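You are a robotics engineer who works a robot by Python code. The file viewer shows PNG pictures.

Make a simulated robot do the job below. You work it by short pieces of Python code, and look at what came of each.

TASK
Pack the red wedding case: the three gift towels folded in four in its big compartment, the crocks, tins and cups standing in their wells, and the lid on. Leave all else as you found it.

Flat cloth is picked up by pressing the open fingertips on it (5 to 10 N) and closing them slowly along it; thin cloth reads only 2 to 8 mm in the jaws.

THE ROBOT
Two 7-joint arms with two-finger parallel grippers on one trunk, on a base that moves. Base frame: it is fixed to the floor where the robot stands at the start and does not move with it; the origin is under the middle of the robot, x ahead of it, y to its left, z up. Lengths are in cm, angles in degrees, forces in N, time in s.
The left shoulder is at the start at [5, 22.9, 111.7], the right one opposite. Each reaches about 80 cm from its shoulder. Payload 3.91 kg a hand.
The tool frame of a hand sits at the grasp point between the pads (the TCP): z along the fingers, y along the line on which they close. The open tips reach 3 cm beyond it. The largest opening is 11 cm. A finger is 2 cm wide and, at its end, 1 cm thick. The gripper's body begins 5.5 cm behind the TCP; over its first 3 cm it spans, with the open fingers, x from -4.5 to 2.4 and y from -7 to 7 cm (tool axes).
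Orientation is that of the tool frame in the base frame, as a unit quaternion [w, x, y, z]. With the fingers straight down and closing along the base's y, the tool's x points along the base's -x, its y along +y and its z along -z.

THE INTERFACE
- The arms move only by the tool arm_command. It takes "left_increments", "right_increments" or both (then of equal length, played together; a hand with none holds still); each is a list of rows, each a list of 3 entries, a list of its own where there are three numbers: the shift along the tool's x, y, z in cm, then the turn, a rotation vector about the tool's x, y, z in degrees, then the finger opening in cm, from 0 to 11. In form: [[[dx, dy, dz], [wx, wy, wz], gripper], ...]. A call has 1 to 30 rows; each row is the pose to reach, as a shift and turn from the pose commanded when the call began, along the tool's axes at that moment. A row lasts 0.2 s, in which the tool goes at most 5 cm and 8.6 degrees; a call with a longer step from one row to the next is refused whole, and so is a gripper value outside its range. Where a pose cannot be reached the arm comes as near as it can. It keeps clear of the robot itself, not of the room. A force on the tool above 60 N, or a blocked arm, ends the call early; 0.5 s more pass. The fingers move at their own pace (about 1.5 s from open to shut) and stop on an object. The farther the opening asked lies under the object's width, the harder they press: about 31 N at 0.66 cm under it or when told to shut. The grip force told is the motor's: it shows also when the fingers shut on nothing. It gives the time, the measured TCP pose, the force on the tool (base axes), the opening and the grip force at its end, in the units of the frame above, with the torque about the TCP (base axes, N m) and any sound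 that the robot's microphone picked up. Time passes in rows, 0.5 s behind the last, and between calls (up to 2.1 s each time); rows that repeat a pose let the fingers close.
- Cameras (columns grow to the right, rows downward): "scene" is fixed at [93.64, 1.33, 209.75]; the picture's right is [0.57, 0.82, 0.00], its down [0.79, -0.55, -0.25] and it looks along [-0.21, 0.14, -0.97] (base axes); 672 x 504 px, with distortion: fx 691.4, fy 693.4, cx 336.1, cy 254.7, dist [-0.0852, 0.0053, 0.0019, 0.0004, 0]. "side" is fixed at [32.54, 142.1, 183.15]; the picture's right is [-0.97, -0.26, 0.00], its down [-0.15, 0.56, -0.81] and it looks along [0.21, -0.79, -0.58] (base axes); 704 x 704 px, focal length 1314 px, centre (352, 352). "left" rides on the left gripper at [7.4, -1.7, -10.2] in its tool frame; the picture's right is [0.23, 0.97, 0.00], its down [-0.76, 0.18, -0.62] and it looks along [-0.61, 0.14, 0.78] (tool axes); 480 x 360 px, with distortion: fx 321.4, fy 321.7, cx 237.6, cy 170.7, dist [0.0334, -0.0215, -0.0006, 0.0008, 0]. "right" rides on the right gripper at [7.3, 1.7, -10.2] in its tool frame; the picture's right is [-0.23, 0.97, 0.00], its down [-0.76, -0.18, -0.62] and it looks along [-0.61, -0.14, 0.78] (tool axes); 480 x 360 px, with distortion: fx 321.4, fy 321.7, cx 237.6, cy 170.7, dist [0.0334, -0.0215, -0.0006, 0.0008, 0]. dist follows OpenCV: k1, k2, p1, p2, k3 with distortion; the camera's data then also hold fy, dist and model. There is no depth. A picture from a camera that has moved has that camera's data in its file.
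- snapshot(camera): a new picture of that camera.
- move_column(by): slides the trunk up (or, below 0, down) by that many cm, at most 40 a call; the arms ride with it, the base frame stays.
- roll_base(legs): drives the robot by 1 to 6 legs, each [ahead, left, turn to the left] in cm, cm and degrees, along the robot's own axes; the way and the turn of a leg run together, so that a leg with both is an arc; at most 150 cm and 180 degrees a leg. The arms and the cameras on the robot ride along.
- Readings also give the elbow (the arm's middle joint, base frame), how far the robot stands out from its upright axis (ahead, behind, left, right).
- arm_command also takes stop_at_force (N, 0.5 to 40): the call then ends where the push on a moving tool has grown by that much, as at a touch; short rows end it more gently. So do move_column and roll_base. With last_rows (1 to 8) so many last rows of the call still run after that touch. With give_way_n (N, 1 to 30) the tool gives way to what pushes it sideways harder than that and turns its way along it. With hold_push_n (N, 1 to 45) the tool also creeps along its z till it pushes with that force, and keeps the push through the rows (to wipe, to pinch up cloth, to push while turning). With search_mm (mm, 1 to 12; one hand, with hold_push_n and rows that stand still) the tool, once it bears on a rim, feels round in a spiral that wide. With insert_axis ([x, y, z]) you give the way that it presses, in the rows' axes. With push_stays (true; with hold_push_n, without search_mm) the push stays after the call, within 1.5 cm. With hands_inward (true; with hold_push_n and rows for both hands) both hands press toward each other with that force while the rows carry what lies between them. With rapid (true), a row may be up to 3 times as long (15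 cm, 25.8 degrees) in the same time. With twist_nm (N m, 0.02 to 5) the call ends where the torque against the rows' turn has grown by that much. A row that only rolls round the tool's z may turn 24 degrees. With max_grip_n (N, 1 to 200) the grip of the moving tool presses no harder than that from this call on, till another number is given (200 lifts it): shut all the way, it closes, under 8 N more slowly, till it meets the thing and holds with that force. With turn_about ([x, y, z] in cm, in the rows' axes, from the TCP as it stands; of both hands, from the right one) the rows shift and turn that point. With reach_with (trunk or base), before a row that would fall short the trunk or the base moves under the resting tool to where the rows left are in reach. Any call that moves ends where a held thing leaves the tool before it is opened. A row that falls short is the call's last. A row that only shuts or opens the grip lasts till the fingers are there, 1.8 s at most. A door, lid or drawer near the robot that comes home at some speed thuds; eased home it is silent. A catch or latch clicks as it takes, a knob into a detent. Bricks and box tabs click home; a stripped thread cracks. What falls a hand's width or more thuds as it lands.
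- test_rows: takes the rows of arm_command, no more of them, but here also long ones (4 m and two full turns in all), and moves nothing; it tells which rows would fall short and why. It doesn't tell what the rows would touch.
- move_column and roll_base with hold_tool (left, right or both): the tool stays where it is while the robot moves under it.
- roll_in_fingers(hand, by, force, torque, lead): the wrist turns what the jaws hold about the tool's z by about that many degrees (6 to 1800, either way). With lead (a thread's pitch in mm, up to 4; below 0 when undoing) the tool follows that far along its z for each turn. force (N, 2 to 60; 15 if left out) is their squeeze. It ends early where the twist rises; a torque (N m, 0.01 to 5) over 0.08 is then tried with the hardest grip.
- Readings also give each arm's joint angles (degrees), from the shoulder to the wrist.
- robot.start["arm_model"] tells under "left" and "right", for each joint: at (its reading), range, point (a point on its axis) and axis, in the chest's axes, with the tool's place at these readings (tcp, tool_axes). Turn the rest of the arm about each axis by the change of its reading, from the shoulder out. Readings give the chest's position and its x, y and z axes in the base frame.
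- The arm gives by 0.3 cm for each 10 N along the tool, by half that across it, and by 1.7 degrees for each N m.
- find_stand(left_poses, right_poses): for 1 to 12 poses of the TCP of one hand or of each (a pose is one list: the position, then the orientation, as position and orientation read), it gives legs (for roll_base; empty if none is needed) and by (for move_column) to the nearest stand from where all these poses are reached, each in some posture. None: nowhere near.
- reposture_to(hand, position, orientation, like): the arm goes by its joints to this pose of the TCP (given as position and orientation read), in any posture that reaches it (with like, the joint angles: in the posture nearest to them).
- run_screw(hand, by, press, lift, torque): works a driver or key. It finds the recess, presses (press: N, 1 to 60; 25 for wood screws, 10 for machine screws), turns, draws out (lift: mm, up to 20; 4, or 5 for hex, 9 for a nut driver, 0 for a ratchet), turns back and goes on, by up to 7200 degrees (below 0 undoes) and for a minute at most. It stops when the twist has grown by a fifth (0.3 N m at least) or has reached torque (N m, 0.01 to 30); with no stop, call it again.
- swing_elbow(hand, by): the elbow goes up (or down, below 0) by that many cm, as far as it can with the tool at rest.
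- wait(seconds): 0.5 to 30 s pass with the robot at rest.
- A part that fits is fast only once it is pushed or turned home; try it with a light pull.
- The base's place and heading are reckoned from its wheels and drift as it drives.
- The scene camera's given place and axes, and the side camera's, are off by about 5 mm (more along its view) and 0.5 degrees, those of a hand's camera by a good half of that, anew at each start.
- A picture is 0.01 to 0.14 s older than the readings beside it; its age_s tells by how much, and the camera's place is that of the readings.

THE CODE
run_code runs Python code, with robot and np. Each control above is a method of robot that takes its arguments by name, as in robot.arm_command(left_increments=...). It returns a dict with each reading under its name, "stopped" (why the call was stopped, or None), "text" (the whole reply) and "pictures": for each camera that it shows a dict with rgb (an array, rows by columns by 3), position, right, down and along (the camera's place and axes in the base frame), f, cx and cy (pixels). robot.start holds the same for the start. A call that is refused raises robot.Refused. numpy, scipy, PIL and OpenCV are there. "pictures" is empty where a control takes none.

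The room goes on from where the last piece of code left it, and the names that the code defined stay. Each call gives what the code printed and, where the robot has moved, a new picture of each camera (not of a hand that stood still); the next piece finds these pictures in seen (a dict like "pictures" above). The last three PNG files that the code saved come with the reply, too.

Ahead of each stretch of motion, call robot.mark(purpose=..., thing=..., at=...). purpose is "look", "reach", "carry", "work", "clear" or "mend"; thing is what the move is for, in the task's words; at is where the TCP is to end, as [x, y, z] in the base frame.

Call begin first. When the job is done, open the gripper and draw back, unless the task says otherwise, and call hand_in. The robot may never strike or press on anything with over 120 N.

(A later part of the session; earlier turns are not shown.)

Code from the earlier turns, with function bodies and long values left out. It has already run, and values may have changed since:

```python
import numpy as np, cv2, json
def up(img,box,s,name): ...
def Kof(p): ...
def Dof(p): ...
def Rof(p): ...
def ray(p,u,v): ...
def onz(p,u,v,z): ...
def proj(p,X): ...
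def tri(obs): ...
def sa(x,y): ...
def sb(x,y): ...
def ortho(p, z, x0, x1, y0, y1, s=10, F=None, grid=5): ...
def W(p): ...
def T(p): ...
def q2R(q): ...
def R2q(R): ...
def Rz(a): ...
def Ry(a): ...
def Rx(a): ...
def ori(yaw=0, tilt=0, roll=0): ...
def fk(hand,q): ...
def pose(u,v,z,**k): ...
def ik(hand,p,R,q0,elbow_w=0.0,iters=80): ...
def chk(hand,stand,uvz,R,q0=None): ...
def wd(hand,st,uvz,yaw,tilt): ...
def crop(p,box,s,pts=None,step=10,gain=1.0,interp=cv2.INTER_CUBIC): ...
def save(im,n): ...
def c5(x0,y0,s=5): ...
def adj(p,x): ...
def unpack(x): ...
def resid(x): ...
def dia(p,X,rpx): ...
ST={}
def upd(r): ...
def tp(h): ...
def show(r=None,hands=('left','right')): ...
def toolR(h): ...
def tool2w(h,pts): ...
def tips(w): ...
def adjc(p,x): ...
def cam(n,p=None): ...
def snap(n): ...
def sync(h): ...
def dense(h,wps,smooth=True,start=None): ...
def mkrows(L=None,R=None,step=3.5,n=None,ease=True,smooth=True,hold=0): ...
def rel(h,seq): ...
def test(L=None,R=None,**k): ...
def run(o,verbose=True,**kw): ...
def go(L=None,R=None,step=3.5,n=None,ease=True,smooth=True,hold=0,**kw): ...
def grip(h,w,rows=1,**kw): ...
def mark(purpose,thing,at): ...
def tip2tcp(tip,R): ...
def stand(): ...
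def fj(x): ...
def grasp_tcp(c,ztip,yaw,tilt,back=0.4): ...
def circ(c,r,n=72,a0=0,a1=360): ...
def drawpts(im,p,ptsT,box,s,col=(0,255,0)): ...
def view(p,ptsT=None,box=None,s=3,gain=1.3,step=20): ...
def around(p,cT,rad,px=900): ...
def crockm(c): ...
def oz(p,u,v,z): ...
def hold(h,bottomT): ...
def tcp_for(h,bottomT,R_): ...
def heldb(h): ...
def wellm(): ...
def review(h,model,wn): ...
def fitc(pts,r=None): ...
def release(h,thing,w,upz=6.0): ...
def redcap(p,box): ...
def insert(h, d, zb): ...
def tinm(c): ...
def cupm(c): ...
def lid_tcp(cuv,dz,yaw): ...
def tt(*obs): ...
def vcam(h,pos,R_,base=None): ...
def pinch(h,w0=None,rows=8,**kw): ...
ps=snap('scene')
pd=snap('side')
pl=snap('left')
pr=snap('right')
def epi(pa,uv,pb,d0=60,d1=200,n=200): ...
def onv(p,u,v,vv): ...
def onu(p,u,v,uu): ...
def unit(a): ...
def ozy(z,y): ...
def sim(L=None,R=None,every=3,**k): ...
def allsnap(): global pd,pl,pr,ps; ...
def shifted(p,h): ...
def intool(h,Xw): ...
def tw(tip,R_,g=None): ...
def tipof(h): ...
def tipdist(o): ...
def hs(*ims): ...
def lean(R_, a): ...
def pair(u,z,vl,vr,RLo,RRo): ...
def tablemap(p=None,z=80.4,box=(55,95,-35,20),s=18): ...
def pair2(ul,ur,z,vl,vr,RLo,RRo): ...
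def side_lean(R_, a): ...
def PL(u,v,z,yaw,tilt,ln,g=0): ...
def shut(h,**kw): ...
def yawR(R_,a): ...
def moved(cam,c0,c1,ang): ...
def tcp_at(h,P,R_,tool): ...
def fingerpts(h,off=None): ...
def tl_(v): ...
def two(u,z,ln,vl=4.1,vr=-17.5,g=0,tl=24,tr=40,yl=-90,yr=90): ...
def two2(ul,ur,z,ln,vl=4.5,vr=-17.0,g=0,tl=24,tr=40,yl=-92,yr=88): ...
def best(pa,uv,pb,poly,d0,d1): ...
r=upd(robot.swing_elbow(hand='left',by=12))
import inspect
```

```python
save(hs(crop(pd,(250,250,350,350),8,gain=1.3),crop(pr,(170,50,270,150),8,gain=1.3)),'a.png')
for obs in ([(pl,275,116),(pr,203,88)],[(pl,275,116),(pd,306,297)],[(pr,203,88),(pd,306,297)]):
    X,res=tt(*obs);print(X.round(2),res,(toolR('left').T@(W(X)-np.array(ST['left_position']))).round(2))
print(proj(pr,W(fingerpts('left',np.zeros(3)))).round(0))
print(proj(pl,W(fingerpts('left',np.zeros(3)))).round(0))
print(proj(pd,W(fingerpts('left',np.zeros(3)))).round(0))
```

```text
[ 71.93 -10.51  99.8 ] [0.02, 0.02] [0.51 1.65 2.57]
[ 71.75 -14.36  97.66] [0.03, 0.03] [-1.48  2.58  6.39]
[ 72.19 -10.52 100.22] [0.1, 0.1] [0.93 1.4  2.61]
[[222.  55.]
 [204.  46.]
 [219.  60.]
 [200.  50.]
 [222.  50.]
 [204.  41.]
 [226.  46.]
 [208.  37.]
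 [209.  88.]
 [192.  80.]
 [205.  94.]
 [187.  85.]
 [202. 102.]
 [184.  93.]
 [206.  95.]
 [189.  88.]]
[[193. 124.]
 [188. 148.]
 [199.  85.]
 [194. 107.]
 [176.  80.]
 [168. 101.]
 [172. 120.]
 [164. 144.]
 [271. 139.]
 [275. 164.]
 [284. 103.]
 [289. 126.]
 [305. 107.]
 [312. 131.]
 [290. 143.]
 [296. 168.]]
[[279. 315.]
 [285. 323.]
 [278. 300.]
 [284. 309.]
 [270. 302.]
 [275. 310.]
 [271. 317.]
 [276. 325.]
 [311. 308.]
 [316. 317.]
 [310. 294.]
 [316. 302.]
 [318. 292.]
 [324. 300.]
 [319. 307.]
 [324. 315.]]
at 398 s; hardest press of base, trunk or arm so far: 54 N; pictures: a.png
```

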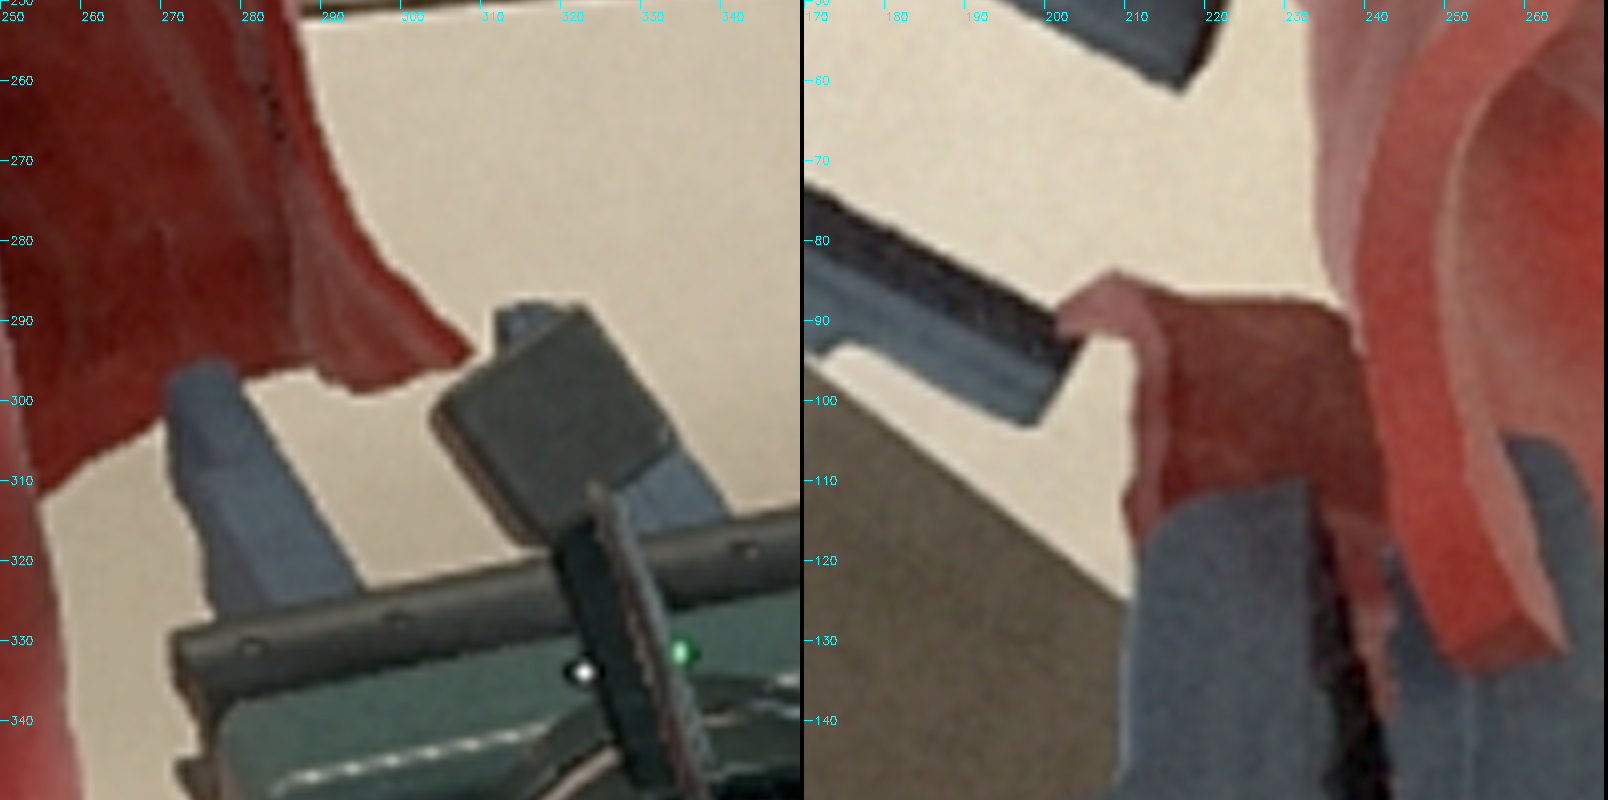

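```python
p0=tp('left');R_=toolR('left')
p1=tl_((0.4,0.3,2.5))
mark('reach','red towel corner',p1)
r=run({'left':[(W(tl_((0.2,0.15,0.9))),R_,3.9),(W(tl_((0.4,0.3,2.0))),R_,3.9),(W(p1),R_,3.2),(W(p1),R_,2.2),(W(p1),R_,0),(W(p1),R_,0)]},max_grip_n=200)
allsnap()
save(hs(crop(pl,(120,20,400,300),3,gain=1.3,step=20),crop(pr,(100,0,380,280),3,gain=1.3,step=20)),'a.png')
print(T(np.array(ST['left_elbow'])))
```

```text
left T [ 73.2  -10.16  99.7 ] F [ 1.41 -0.53  0.4 ] w 0.31 gf 30.6 q [ 42.  52. -72. 117. 159. -14.  75.] elb [ 56.  35. 105.]
t 399.8 chest [ 34.07 -10.51 119.37] base [35.13, 4.66, 21.6]
  | left joints allow a turn about the tool's z of: [290.0, -100.0] | hardest press of base, trunk or arm so far: 54 N
[ 55.56  34.76 104.61]
at 401 s; hardest press of base, trunk or arm so far: 54 N; pictures: scene, left, side, a.png
```

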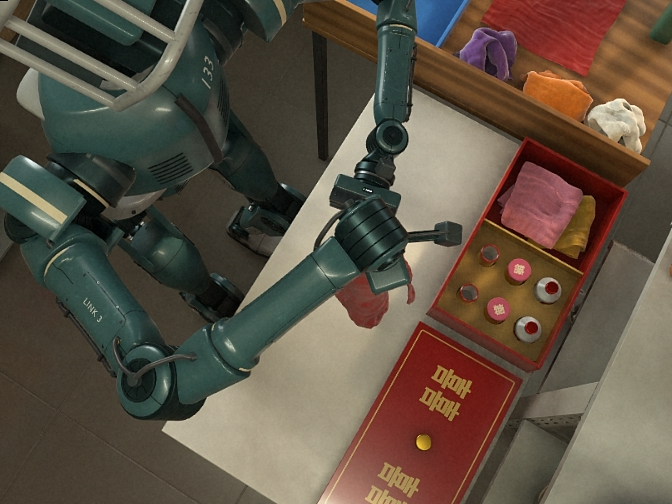

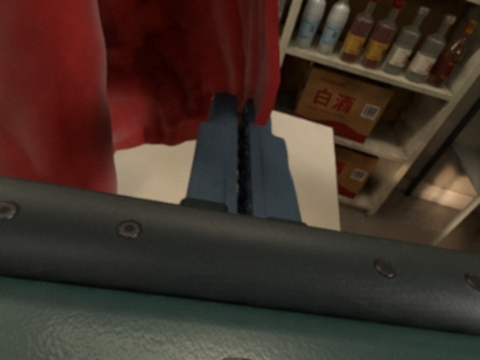

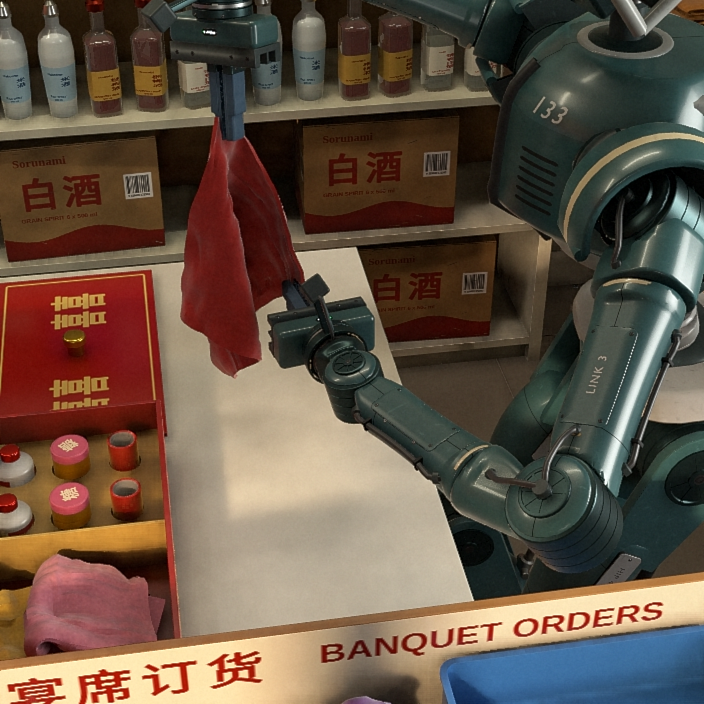

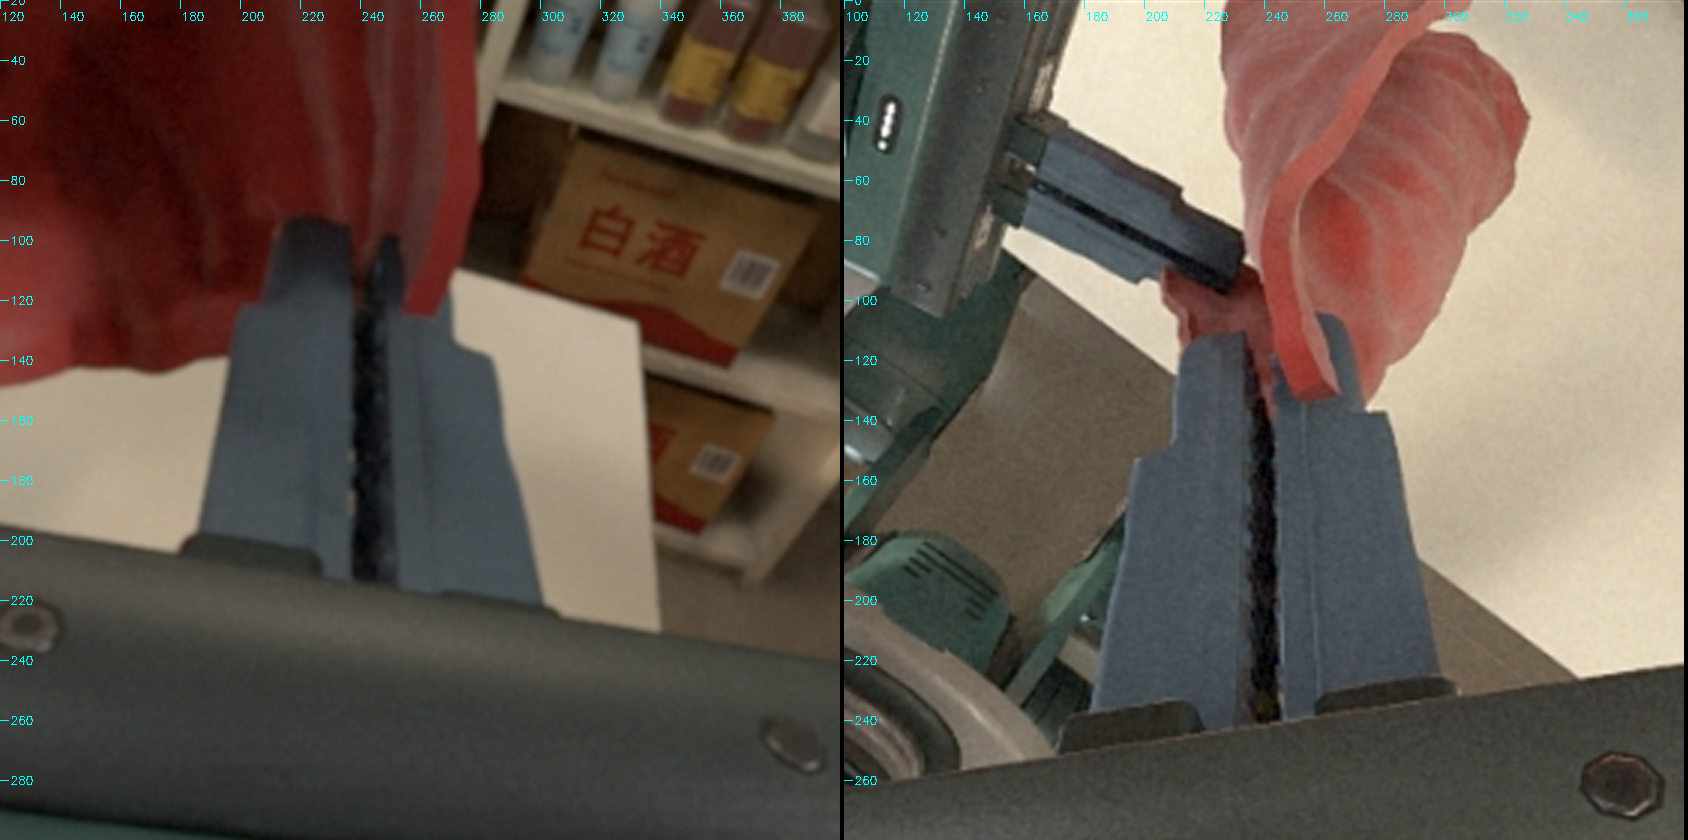

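```python
Lw=[tw((72.8,-9.5,102.6),ori(97,-74),0),tw((70.6,-3.2,105.8),ori(90,-54),0),tw((68,3.4,107.5),ori(84,-36),0)]
Rw=[tw((77.5,-15.3,117),ori(185,10),0),tw((73,-16.2,112.8),ori(137,24),0),tw((68,-16.2,107.5),ori(90,38),0)]
o=mkrows(Lw,Rw,step=3);print(len(o['left']),tipdist(o))
sim(Lw,Rw,step=3)
print(test(Lw,Rw))
```

```text
26 [20.2 19.7 19.2 18.6 18.1 17.5 17.  16.5 16.  15.6 15.2 14.8 14.6 14.5 14.6 14.7 14.9 15.2 15.6 16.  16.6 17.2 17.8 18.6 19.2 19.6]
l 2 [ 73.  -9. 101.] q [ 27.  48. -48. 120. 111. -27. 120.] el [ 52.  33. 100.] wr [ 70.   9. 103.] 0.0 0.0
l 5 [ 73.  -8. 102.] q [ 39.  55. -59. 123. 114. -25. 125.] el [ 54.  36. 105.] wr [ 70.  10. 106.] 0.0 0.0
l 8 [ 72.  -6. 104.] q [ 54.  61. -70. 125. 118. -25. 128.] el [ 55.  38. 110.] wr [ 70.  12. 109.] 0.0 0.0
l 11 [ 72.  -4. 105.] q [ 71.  65. -82. 126. 122. -30. 131.] el [ 55.  39. 115.] wr [ 71.  13. 113.] 0.0 0.0
l 14 [ 71.  -2. 107.] q [ 85.  68. -91. 127. 124. -37. 133.] el [ 55.  40. 118.] wr [ 71.  14. 117.] 0.0 0.0
l 17 [ 70.  -0. 108.] q [ 96.  70. -97. 128. 125. -46. 135.] el [ 54.  40. 121.] wr [ 71.  15. 120.] 0.0 0.0
l 20 [ 70.   2. 109.] q [ 105.   71. -100.  128.  125.  -54.  136.] el [ 53.  40. 122.] wr [ 70.  16. 122.] 0.0 0.0
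l 23 [ 69.   4. 110.] q [ 111.   72. -102.  128.  125.  -62.  137.] el [ 52.  41. 123.] wr [ 70.  16. 124.] 0.0 0.0
l 25 [ 68.   5. 110.] q [ 113.   73. -103.  129.  125.  -65.  137.] el [ 52.  41. 123.] wr [ 69.  16. 125.] 0.0 0.0
r 2 [ 80. -15. 122.] q [ 128.   15. -106.   78.  -48.   88.   20.] el [ 62. -41. 138.] wr [ 80. -17. 140.] 0.0 0.0
r 5 [ 79. -15. 121.] q [ 130.   12. -111.   76.  -44.   91.   35.] el [ 62. -39. 138.] wr [ 81. -16. 140.] 0.0 0.0
r 8 [ 78. -15. 120.] q [ 130.   10. -115.   75.  -39.   94.   50.] el [ 62. -38. 139.] wr [ 81. -15. 138.] 0.0 0.0
r 11 [ 77. -16. 118.] q [ 127.   15. -113.   79.  -38.   91.   68.] el [ 62. -41. 137.] wr [ 81. -18. 137.] 0.0 0.0
r 14 [ 75. -17. 117.] q [ 122.   22. -108.   87.  -39.   88.   87.] el [ 63. -45. 135.] wr [ 81. -20. 135.] 0.0 0.0
r 17 [ 73. -17. 115.] q [ 116.   30. -102.   96.  -43.   81.  107.] el [ 62. -49. 131.] wr [ 79. -23. 132.] 0.0 0.0
r 20 [ 71. -18. 113.] q [ 115.   39. -102.  108.  -46.   68.  124.] el [ 60. -53. 130.] wr [ 75. -27. 129.] 0.0 0.0
r 23 [ 69. -18. 111.] q [ 124.   45. -115.  121.  -47.   49.  138.] el [ 57. -55. 131.] wr [ 70. -29. 126.] 0.0 0.0
r 25 [ 68. -18. 110.] q [ 129.   47. -122.  127.  -48.   40.  145.] el [ 55. -56. 133.] wr [ 68. -30. 125.] 0.0 0.1
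test 22 rows: every row is in reach
{'stopped': None, 'text': 'every row is in reach', 'every row is in reach': '', 'pictures': {}}
at 401 s; hardest press of base, trunk or arm so far: 54 N; pictures: scene, side
```

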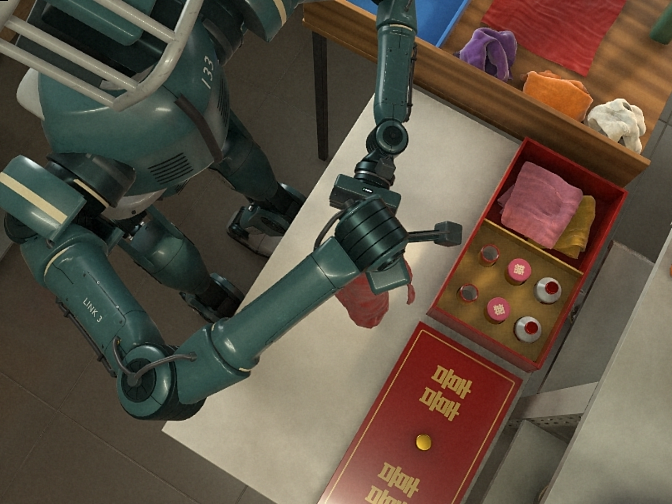

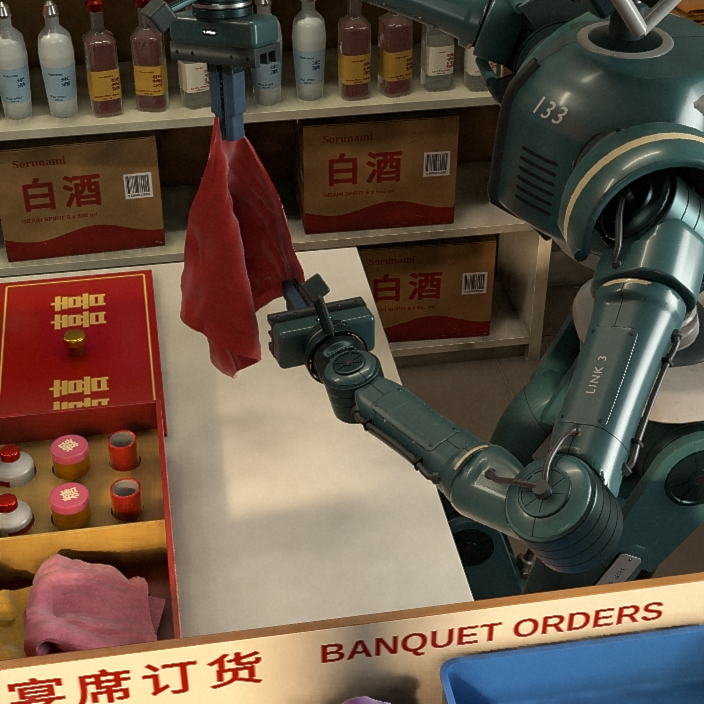

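```python
Lw=[tw((72.8,-7.5,106),ori(97,-72),0),tw((70.6,-0.8,108.2),ori(90,-52),0),tw((68,3.4,107.5),ori(84,-36),0)]
Rw=[tw((77.5,-15.3,121.3),ori(185,10),0),tw((73,-16.2,117),ori(137,24),0),tw((68,-16.2,107.5),ori(90,38),0)]
o=mkrows(Lw,Rw,step=3);print(len(o['left']),tipdist(o))
t=test(Lw,Rw)
if 'every row is in reach' in t['text'] and tipdist(o).max()<20.8:
    mark('work','red towel: spread',Lw[-1][0])
    r=run(o)
    allsnap()
```

```text
26 [20.2 19.9 19.4 19.  18.6 18.3 18.  17.8 17.8 17.7 17.5 17.4 17.4 17.4 17.5 17.7 17.9 18.1 18.2 18.3 18.5 18.7 18.9 19.2 19.4 19.6]
test 22 rows: every row is in reach
left T [ 68.16   5.22 109.93] F [ 0.07 -0.8   0.  ] w 0.31 gf 30.3 q [102.  73. -91. 129. 122. -68. 139.] elb [ 52.  41. 122.]
right T [ 67.97 -18.05 109.86] F [-0.31 -0.19 -2.  ] w 0.29 gf 31.0 q [ 126.   48. -119.  127.  -51.   42.  147.] elb [ 55. -56. 132.]
t 406.2 chest [ 34.07 -10.51 119.39] base [35.13, 4.66, 21.6]
  | left joints allow a turn about the tool's z of: [310.0, -30.0] | right joints allow a turn about the tool's z of: [60.0, -330.0] | hardest press of base, trunk or arm so far: 54 N
at 407 s; hardest press of base, trunk or arm so far: 54 N; pictures: scene, right, left, side
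```

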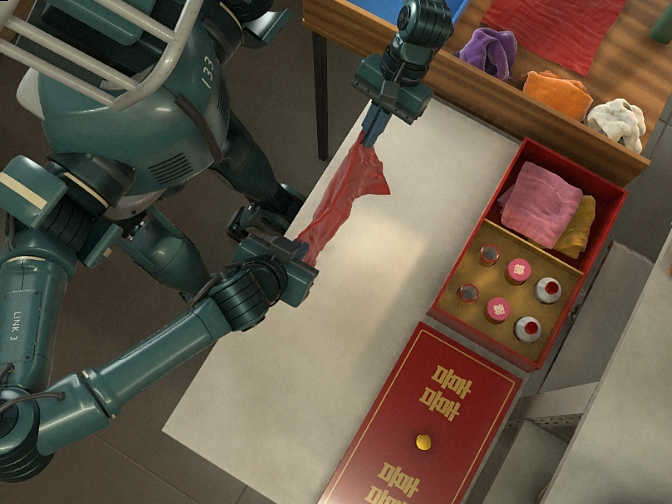

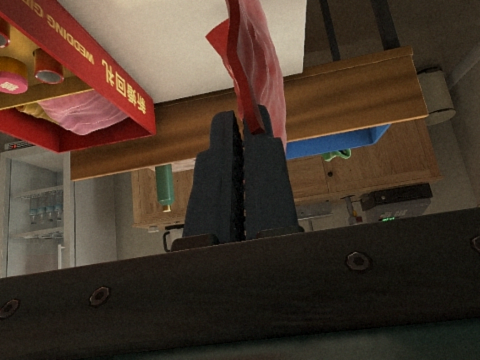

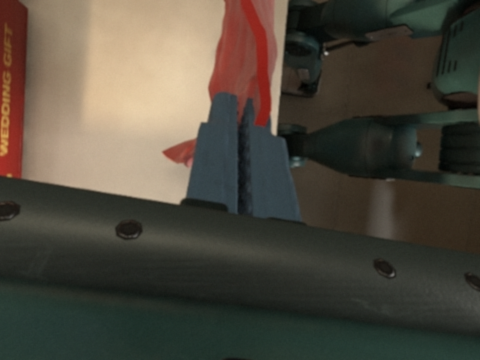

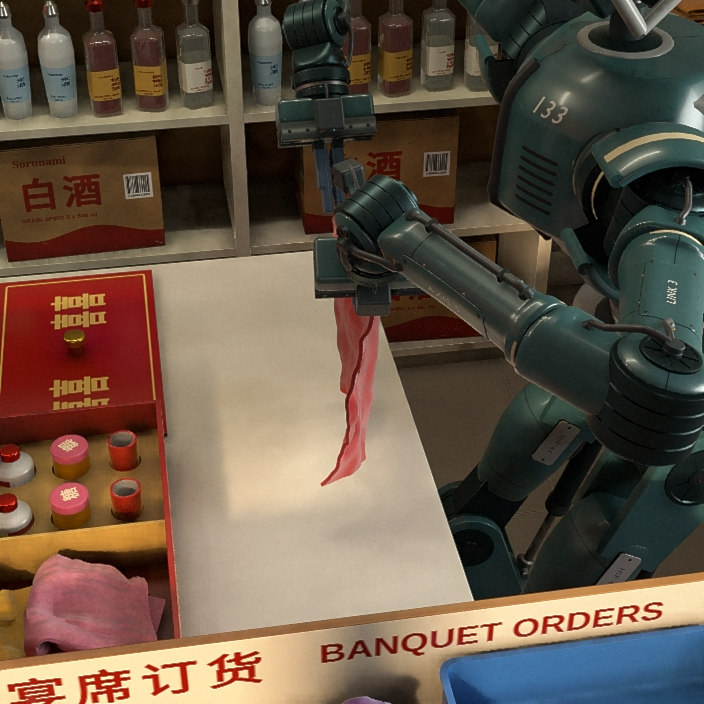

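```python
save(hs(crop(ps,(280,110,420,290),5,gain=1.3),crop(pd,(290,280,410,500),4,gain=1.3)),'a.png')
X,res=tt((ps,390,194),(pd,321,485));print(X,res)
X,res=tt((shifted(pl,'left'),163,151),(pd,321,485));print(X,res)
X,res=tt((shifted(pr,'right'),206,37),(pd,321,485));print(X,res)
```

```text
[73.14  5.31 85.24] [0.0, 0.0]
[73.42  5.26 85.28] [0.29, 0.29]
[73.46  5.67 85.6 ] [0.26, 0.26]
at 407 s; hardest press of base, trunk or arm so far: 54 N; pictures: a.png
```

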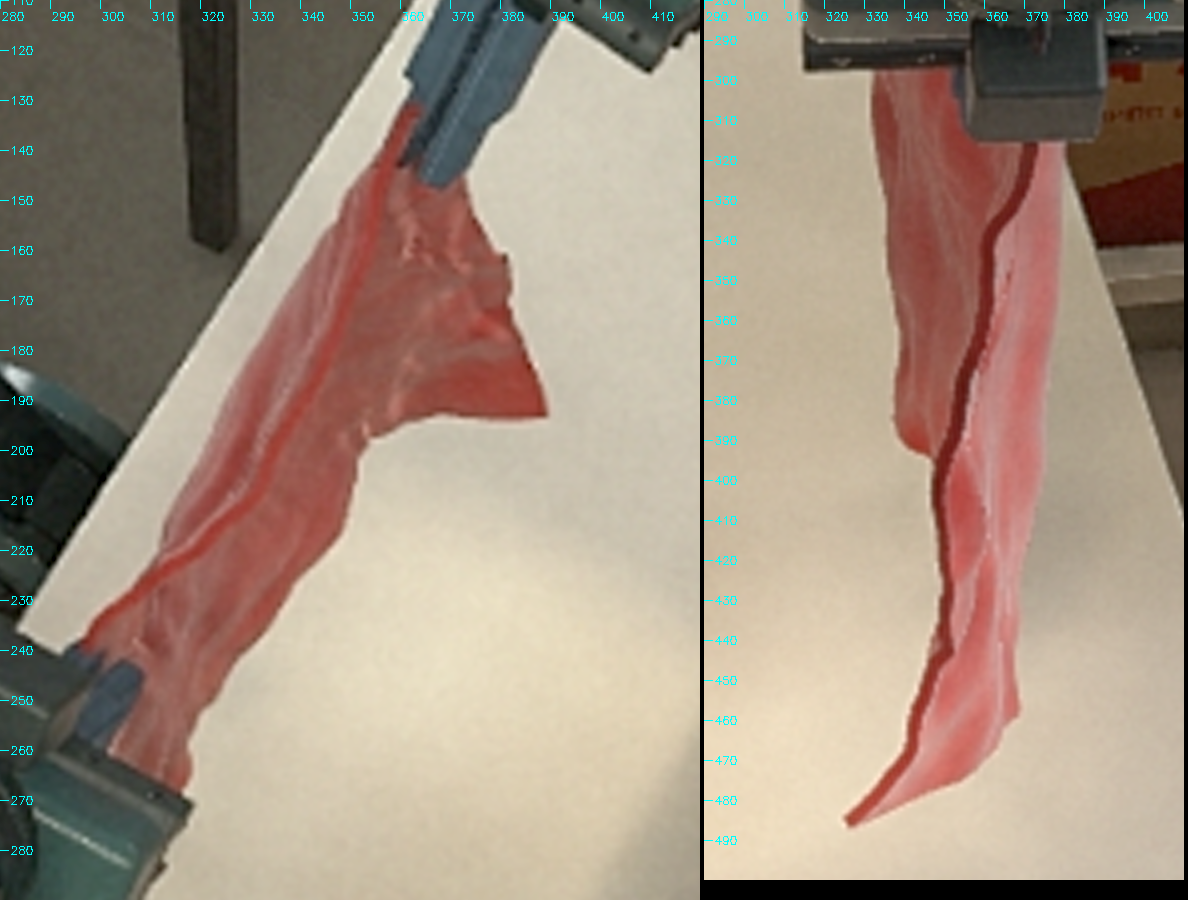

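```python
RLl=ori(84,-36);RRr=ori(90,38)
mark('work','red towel: spread',tw((68,5,107.5),RLl)[0])
r=go([tw((68,5.1,107.5),RLl,0)],[tw((68,-17.9,107.5),RRr,0)],n=6,ease=False,stop_at_force=3)
print(tipof('left'),tipof('right'),np.linalg.norm(tipof('left')-tipof('right')))
allsnap()
save(hs(crop(ps,(280,110,420,290),5,gain=1.3),crop(pd,(290,280,410,500),4,gain=1.3)),'a.png')
```

```text
STOPPED: stopped in row 5 (left hand): the force on the tool changed by as much as was asked; the commanded pose now lies on the row's line, as far along as the tool got
left T [ 68.15   5.89 109.89] F [ 0.16 -3.26  0.  ] w 0.31 gf 30.9 q [102.  74. -90. 128. 123. -69. 138.] elb [ 52.  41. 122.]
right T [ 67.97 -18.78 109.86] F [-0.35  2.36 -2.2 ] w 0.29 gf 30.8 q [ 126.   49. -119.  127.  -51.   43.  146.] elb [ 55. -57. 131.]
t 408.5 chest [ 34.06 -10.51 119.39] base [35.13, 4.66, 21.6]
  | left joints allow a turn about the tool's z of: [310.0, -30.0] | right joints allow a turn about the tool's z of: [60.0, -330.0] | hardest press of base, trunk or arm so far: 54 N | stopped in row 5 (left hand): the force on the tool changed by as much as was asked; the commanded pose now lies on the row's line, as far along as the tool got
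[ 67.96   4.13 107.46] [ 67.97 -16.93 107.5 ] 21.060728538217155
at 409 s; hardest press of base, trunk or arm so far: 54 N; pictures: scene, right, left, side, a.png
```

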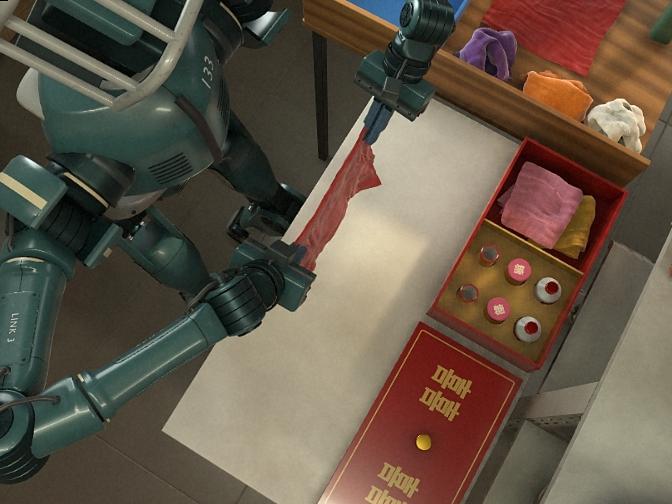

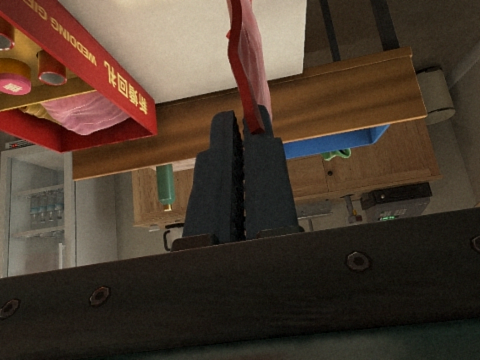

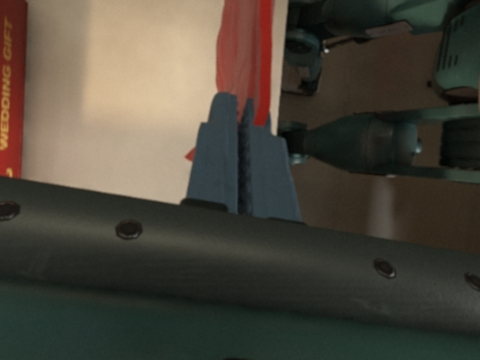

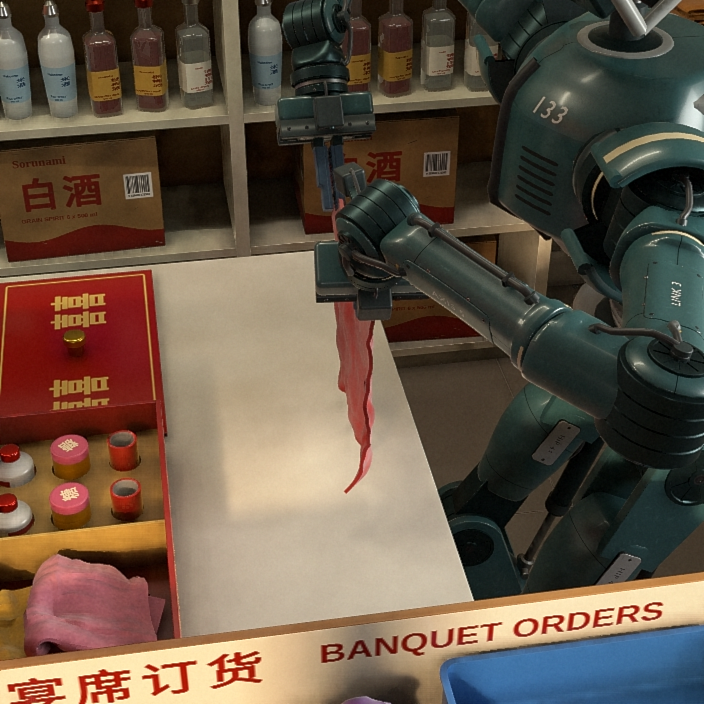

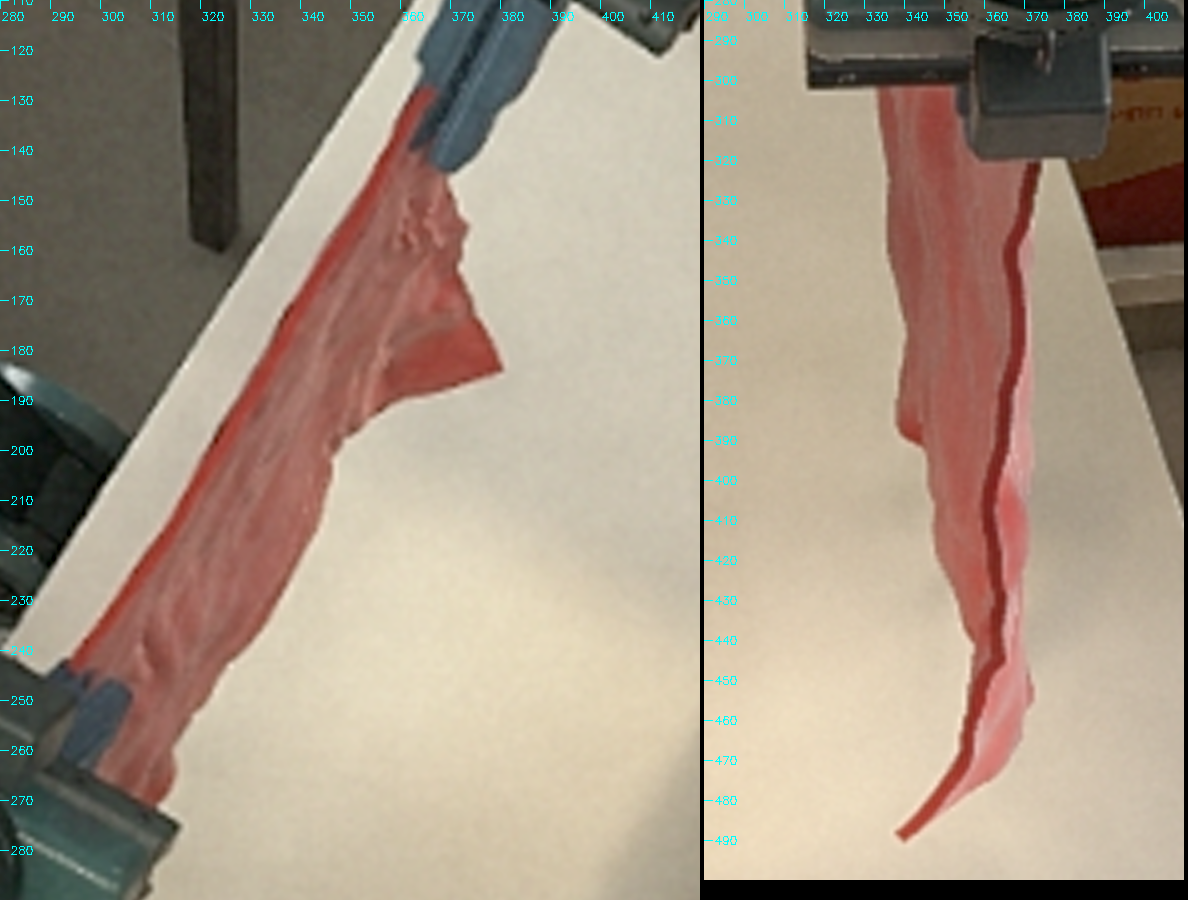

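```python
print(tt((ps,380.5,184),(pd,339.5,489.5)))
print(tt((ps,357,191),(pd,370,455)))
print(tt((ps,312,270),(pd,340,389)))
print(onv(pd,344,391,-17.5), onv(pd,371,455,-1))
def two3(ul,ur,z,ln,vl=3.95,vr=-16.8,g=0,tl=-36,tr=38,yl=84,yr=90,zr=None): return tw((ul,vl,z),lean(ori(yl,tl),ln),g),tw((ur,vr,z if zr is None else zr),lean(ori(yr,tr),ln),g)
S=[two3(63.3,63.3,105.3,0),two3(63.8,63.8,102.6,0),two3(67.5,67.5,101.3,0),two3(72.6,72.6,97.8,0),two3(79.2,79.2,92.2,2),two3(85.5,85.5,87.6,4)]
Lw=[s[0] for s in S];Rw=[s[1] for s in S]
sim(Lw,Rw,step=2.2);test(Lw,Rw)
```

```text
(array([70.87,  6.18, 85.06]), [0.31, 0.31])
(array([67.29,  2.33, 86.25]), [0.29, 0.29])
(array([ 67.72, -14.55,  83.25]), [0.01, 0.01])
[ 66.73 -17.5   80.59] [66.25 -1.   83.42]
l 2 [ 63.   6. 108.] q [ 113.   80. -105.  138.  121.  -63.  139.] el [ 48.  42. 122.] wr [ 65.  17. 123.] 0.1 0.3
l 5 [ 68.   6. 104.] q [ 100.   75. -102.  131.  116.  -60.  135.] el [ 51.  41. 121.] wr [ 69.  17. 119.] 0.0 0.0
l 8 [ 73.   6. 100.] q [ 87.  68. -95. 119. 113. -59. 128.] el [ 55.  40. 119.] wr [ 74.  17. 115.] 0.0 0.0
l 11 [78.  6. 96.] q [ 74.  61. -86. 106. 109. -60. 122.] el [ 57.  38. 115.] wr [ 79.  17. 111.] 0.0 0.0
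l 14 [83.  6. 92.] q [ 65.  53. -77.  92. 105. -62. 114.] el [ 60.  35. 111.] wr [ 83.  17. 107.] 0.0 0.0
l 16 [86.  6. 90.] q [ 62.  49. -74.  85. 104. -64. 110.] el [ 61.  33. 110.] wr [ 86.  17. 105.] 0.0 0.0
r 2 [ 63. -19. 108.] q [ 132.   49. -127.  137.  -55.   34.  151.] el [ 54. -57. 133.] wr [ 64. -30. 123.] 0.1 0.4
r 5 [ 67. -19. 104.] q [ 119.   48. -124.  130.  -61.   34.  148.] el [ 57. -56. 129.] wr [ 67. -30. 119.] 0.0 0.2
r 8 [ 73. -19. 100.] q [ 106.   45. -117.  117.  -63.   38.  141.] el [ 59. -55. 125.] wr [ 73. -30. 115.] 0.0 0.0
r 11 [ 78. -19.  96.] q [  93.   42. -110.  105.  -66.   40.  134.] el [ 61. -54. 120.] wr [ 77. -30. 111.] 0.0 0.0
r 14 [ 83. -19.  92.] q [  82.   37. -101.   90.  -68.   45.  125.] el [ 63. -52. 115.] wr [ 82. -30. 107.] 0.0 0.0
r 16 [ 85. -19.  90.] q [ 77.  34. -97.  82. -68.  47. 120.] el [ 63. -50. 113.] wr [ 84. -30. 105.] 0.0 0.0
test 11 rows: every row is in reach
at 410 s; hardest press of base, trunk or arm so far: 54 N; pictures: scene, side
```

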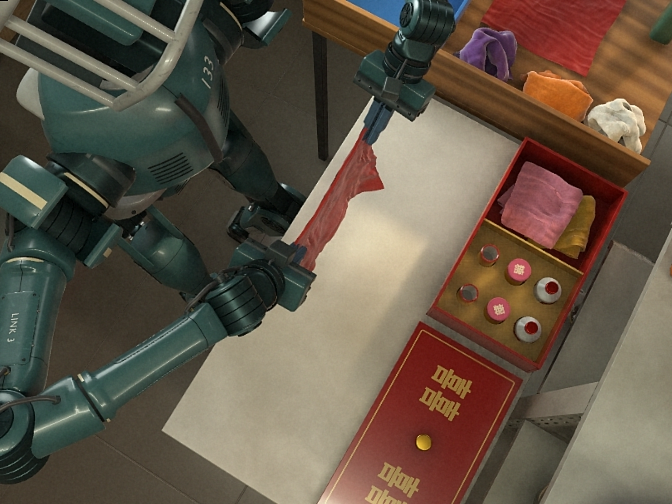

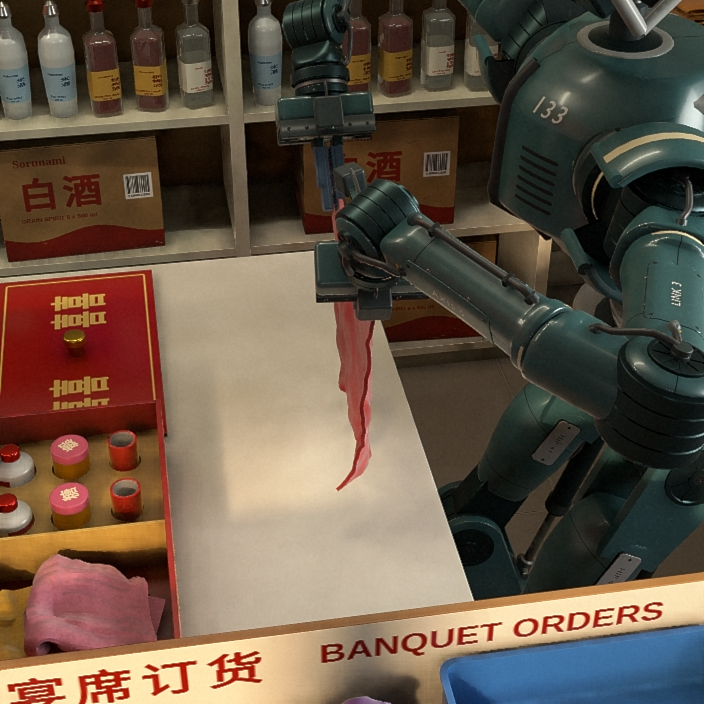

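```python
S=[two3(64.0,64.0,106.2,0),two3(62.8,62.8,103.9,0),two3(66.0,66.0,102.2,0),two3(70.2,70.2,100.4,0),two3(74.5,74.5,97.2,0)]
Lw=[s[0] for s in S];Rw=[s[1] for s in S]
t=test(Lw,Rw)
if 'every row is in reach' in t['text']:
    mark('work','red towel: lay flat',Lw[-1][0])
    r=go(Lw,Rw,step=1.6)
    allsnap()
    save(hs(crop(ps,(280,110,440,310),4.5,gain=1.3),crop(pd,(260,300,440,540),4,gain=1.3)),'a.png')
```

```text
test 7 rows: every row is in reach
left T [74.75  5.73 99.59] F [ 0.09 -1.25  0.3 ] w 0.31 gf 31.1 q [ 89.  66. -98. 115. 115. -59. 126.] elb [ 56.  39. 119.]
right T [ 74.53 -18.69  99.52] F [-0.69  0.42 -2.2 ] w 0.29 gf 31.1 q [ 108.   42. -122.  113.  -57.   36.  135.] elb [ 60. -54. 126.]
t 413.7 chest [ 34.08 -10.51 119.45] base [35.13, 4.66, 21.6]
  | left joints allow a turn about the tool's z of: [300.0, -50.0] | right joints allow a turn about the tool's z of: [70.0, -320.0] | hardest press of base, trunk or arm so far: 54 N
at 414 s; hardest press of base, trunk or arm so far: 54 N; pictures: scene, right, left, side, a.png
```

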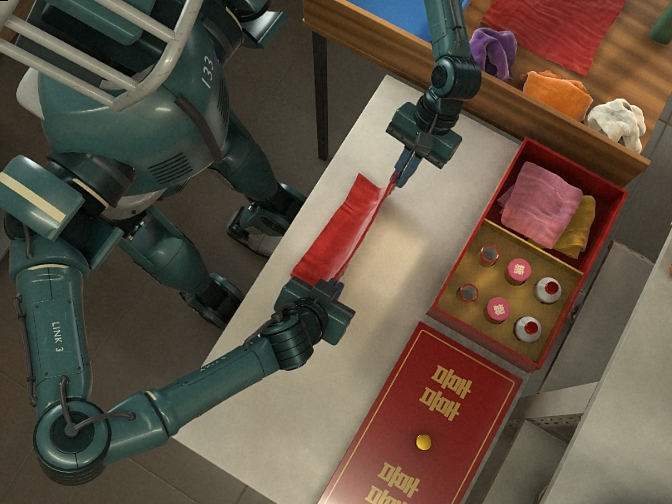

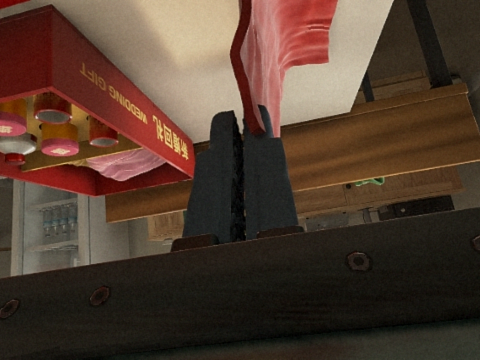

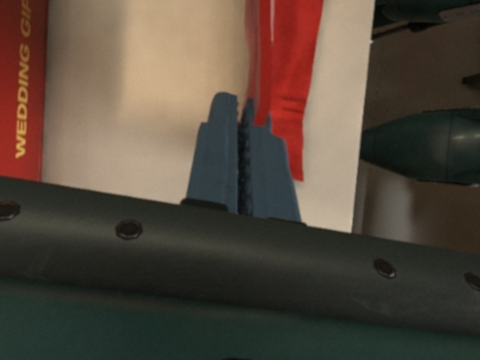

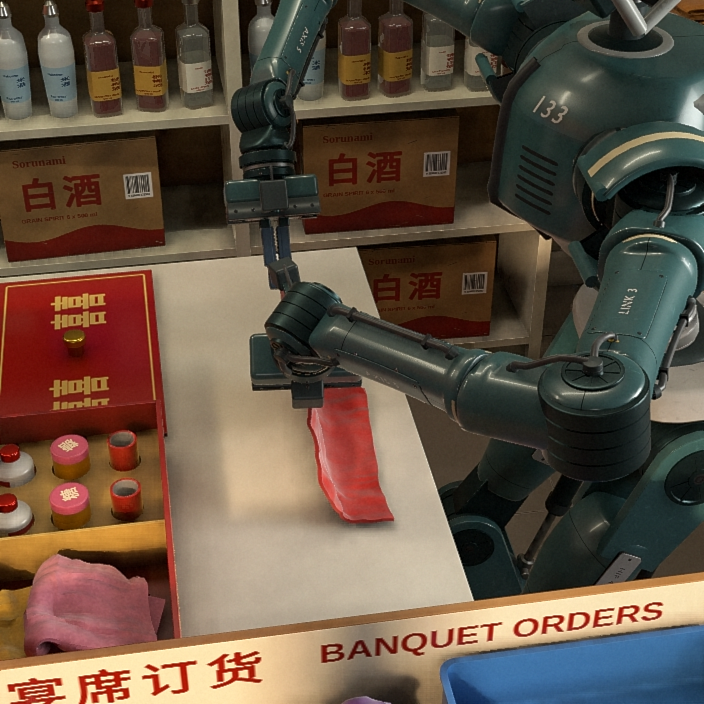

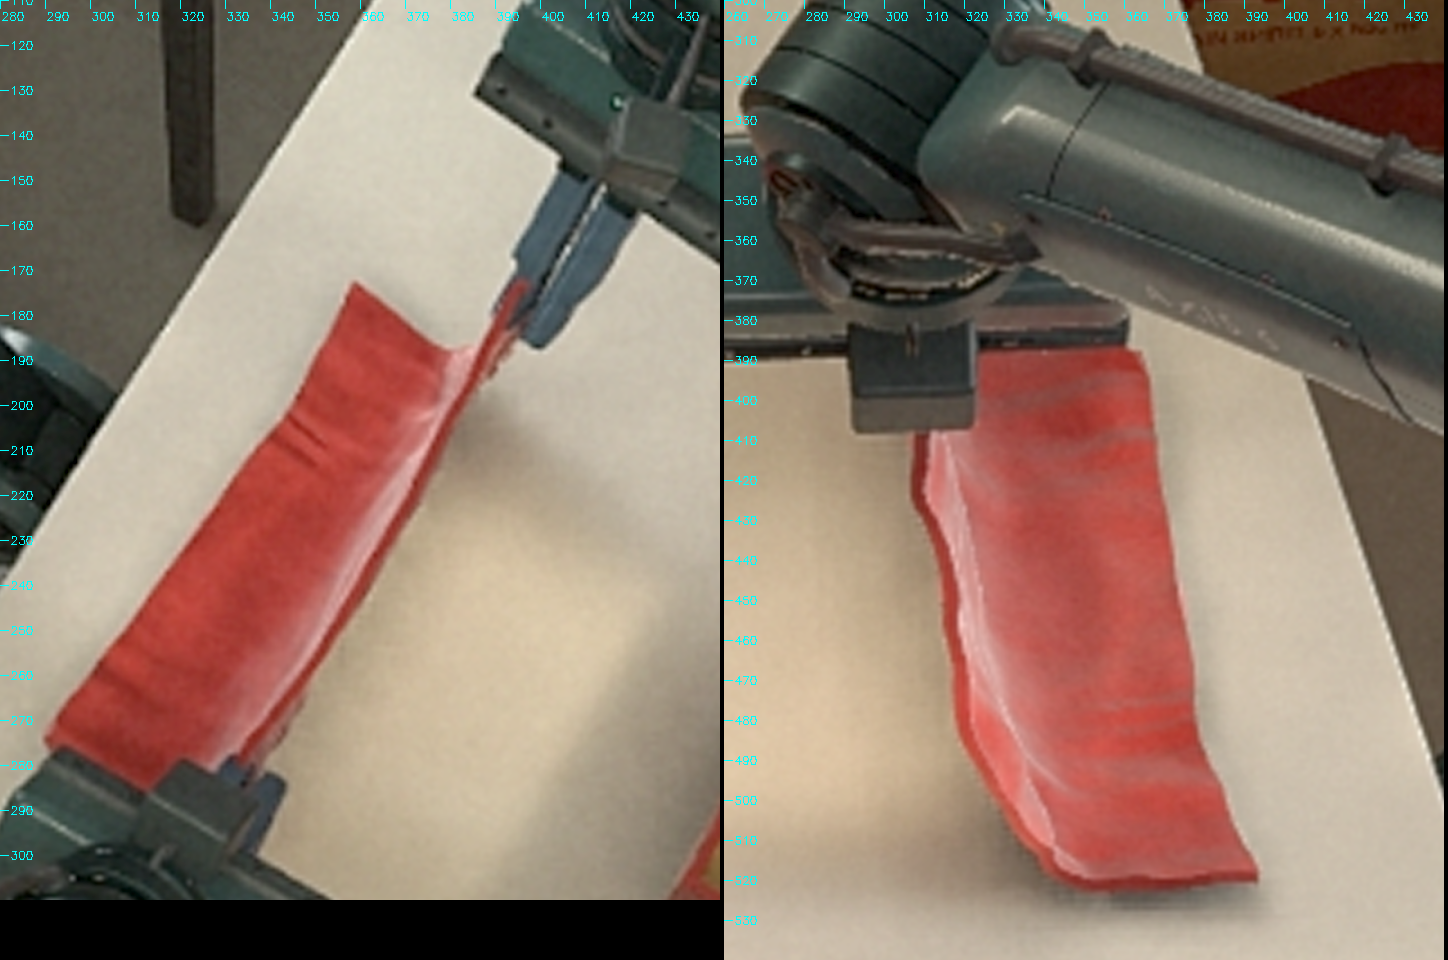

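```python
print(tt((ps,358.3,173),(pd,393,519)),tt((ps,290,275),(pd,365,388)))
print(oz(ps,358.3,173,80.5),oz(ps,290,275,80.5))
S=[two3(80,80,92,2,yl=83),two3(85.3,85.3,87.7,4,yl=82,tl=-37)]
Lw=[s[0] for s in S];Rw=[s[1] for s in S]
t=test(Lw,Rw)
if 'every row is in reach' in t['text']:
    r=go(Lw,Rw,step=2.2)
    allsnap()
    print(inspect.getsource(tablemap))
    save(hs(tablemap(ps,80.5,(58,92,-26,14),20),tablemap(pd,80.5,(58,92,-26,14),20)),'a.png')
```

```text
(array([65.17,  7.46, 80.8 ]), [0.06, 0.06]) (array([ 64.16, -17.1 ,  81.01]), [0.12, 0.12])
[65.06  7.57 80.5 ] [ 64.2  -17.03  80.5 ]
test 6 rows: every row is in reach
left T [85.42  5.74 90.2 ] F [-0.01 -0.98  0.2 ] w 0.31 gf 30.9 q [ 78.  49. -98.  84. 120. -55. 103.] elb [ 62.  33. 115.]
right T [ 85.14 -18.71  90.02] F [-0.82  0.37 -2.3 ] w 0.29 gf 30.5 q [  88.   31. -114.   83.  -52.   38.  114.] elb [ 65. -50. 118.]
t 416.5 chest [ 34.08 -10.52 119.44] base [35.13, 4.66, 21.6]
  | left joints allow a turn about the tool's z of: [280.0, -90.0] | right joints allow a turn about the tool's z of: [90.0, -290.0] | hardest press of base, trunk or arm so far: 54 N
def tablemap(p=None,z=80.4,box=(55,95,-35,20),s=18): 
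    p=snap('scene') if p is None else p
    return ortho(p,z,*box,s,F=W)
at 416 s; hardest press of base, trunk or arm so far: 54 N; pictures: scene, right, left, side, a.png
```

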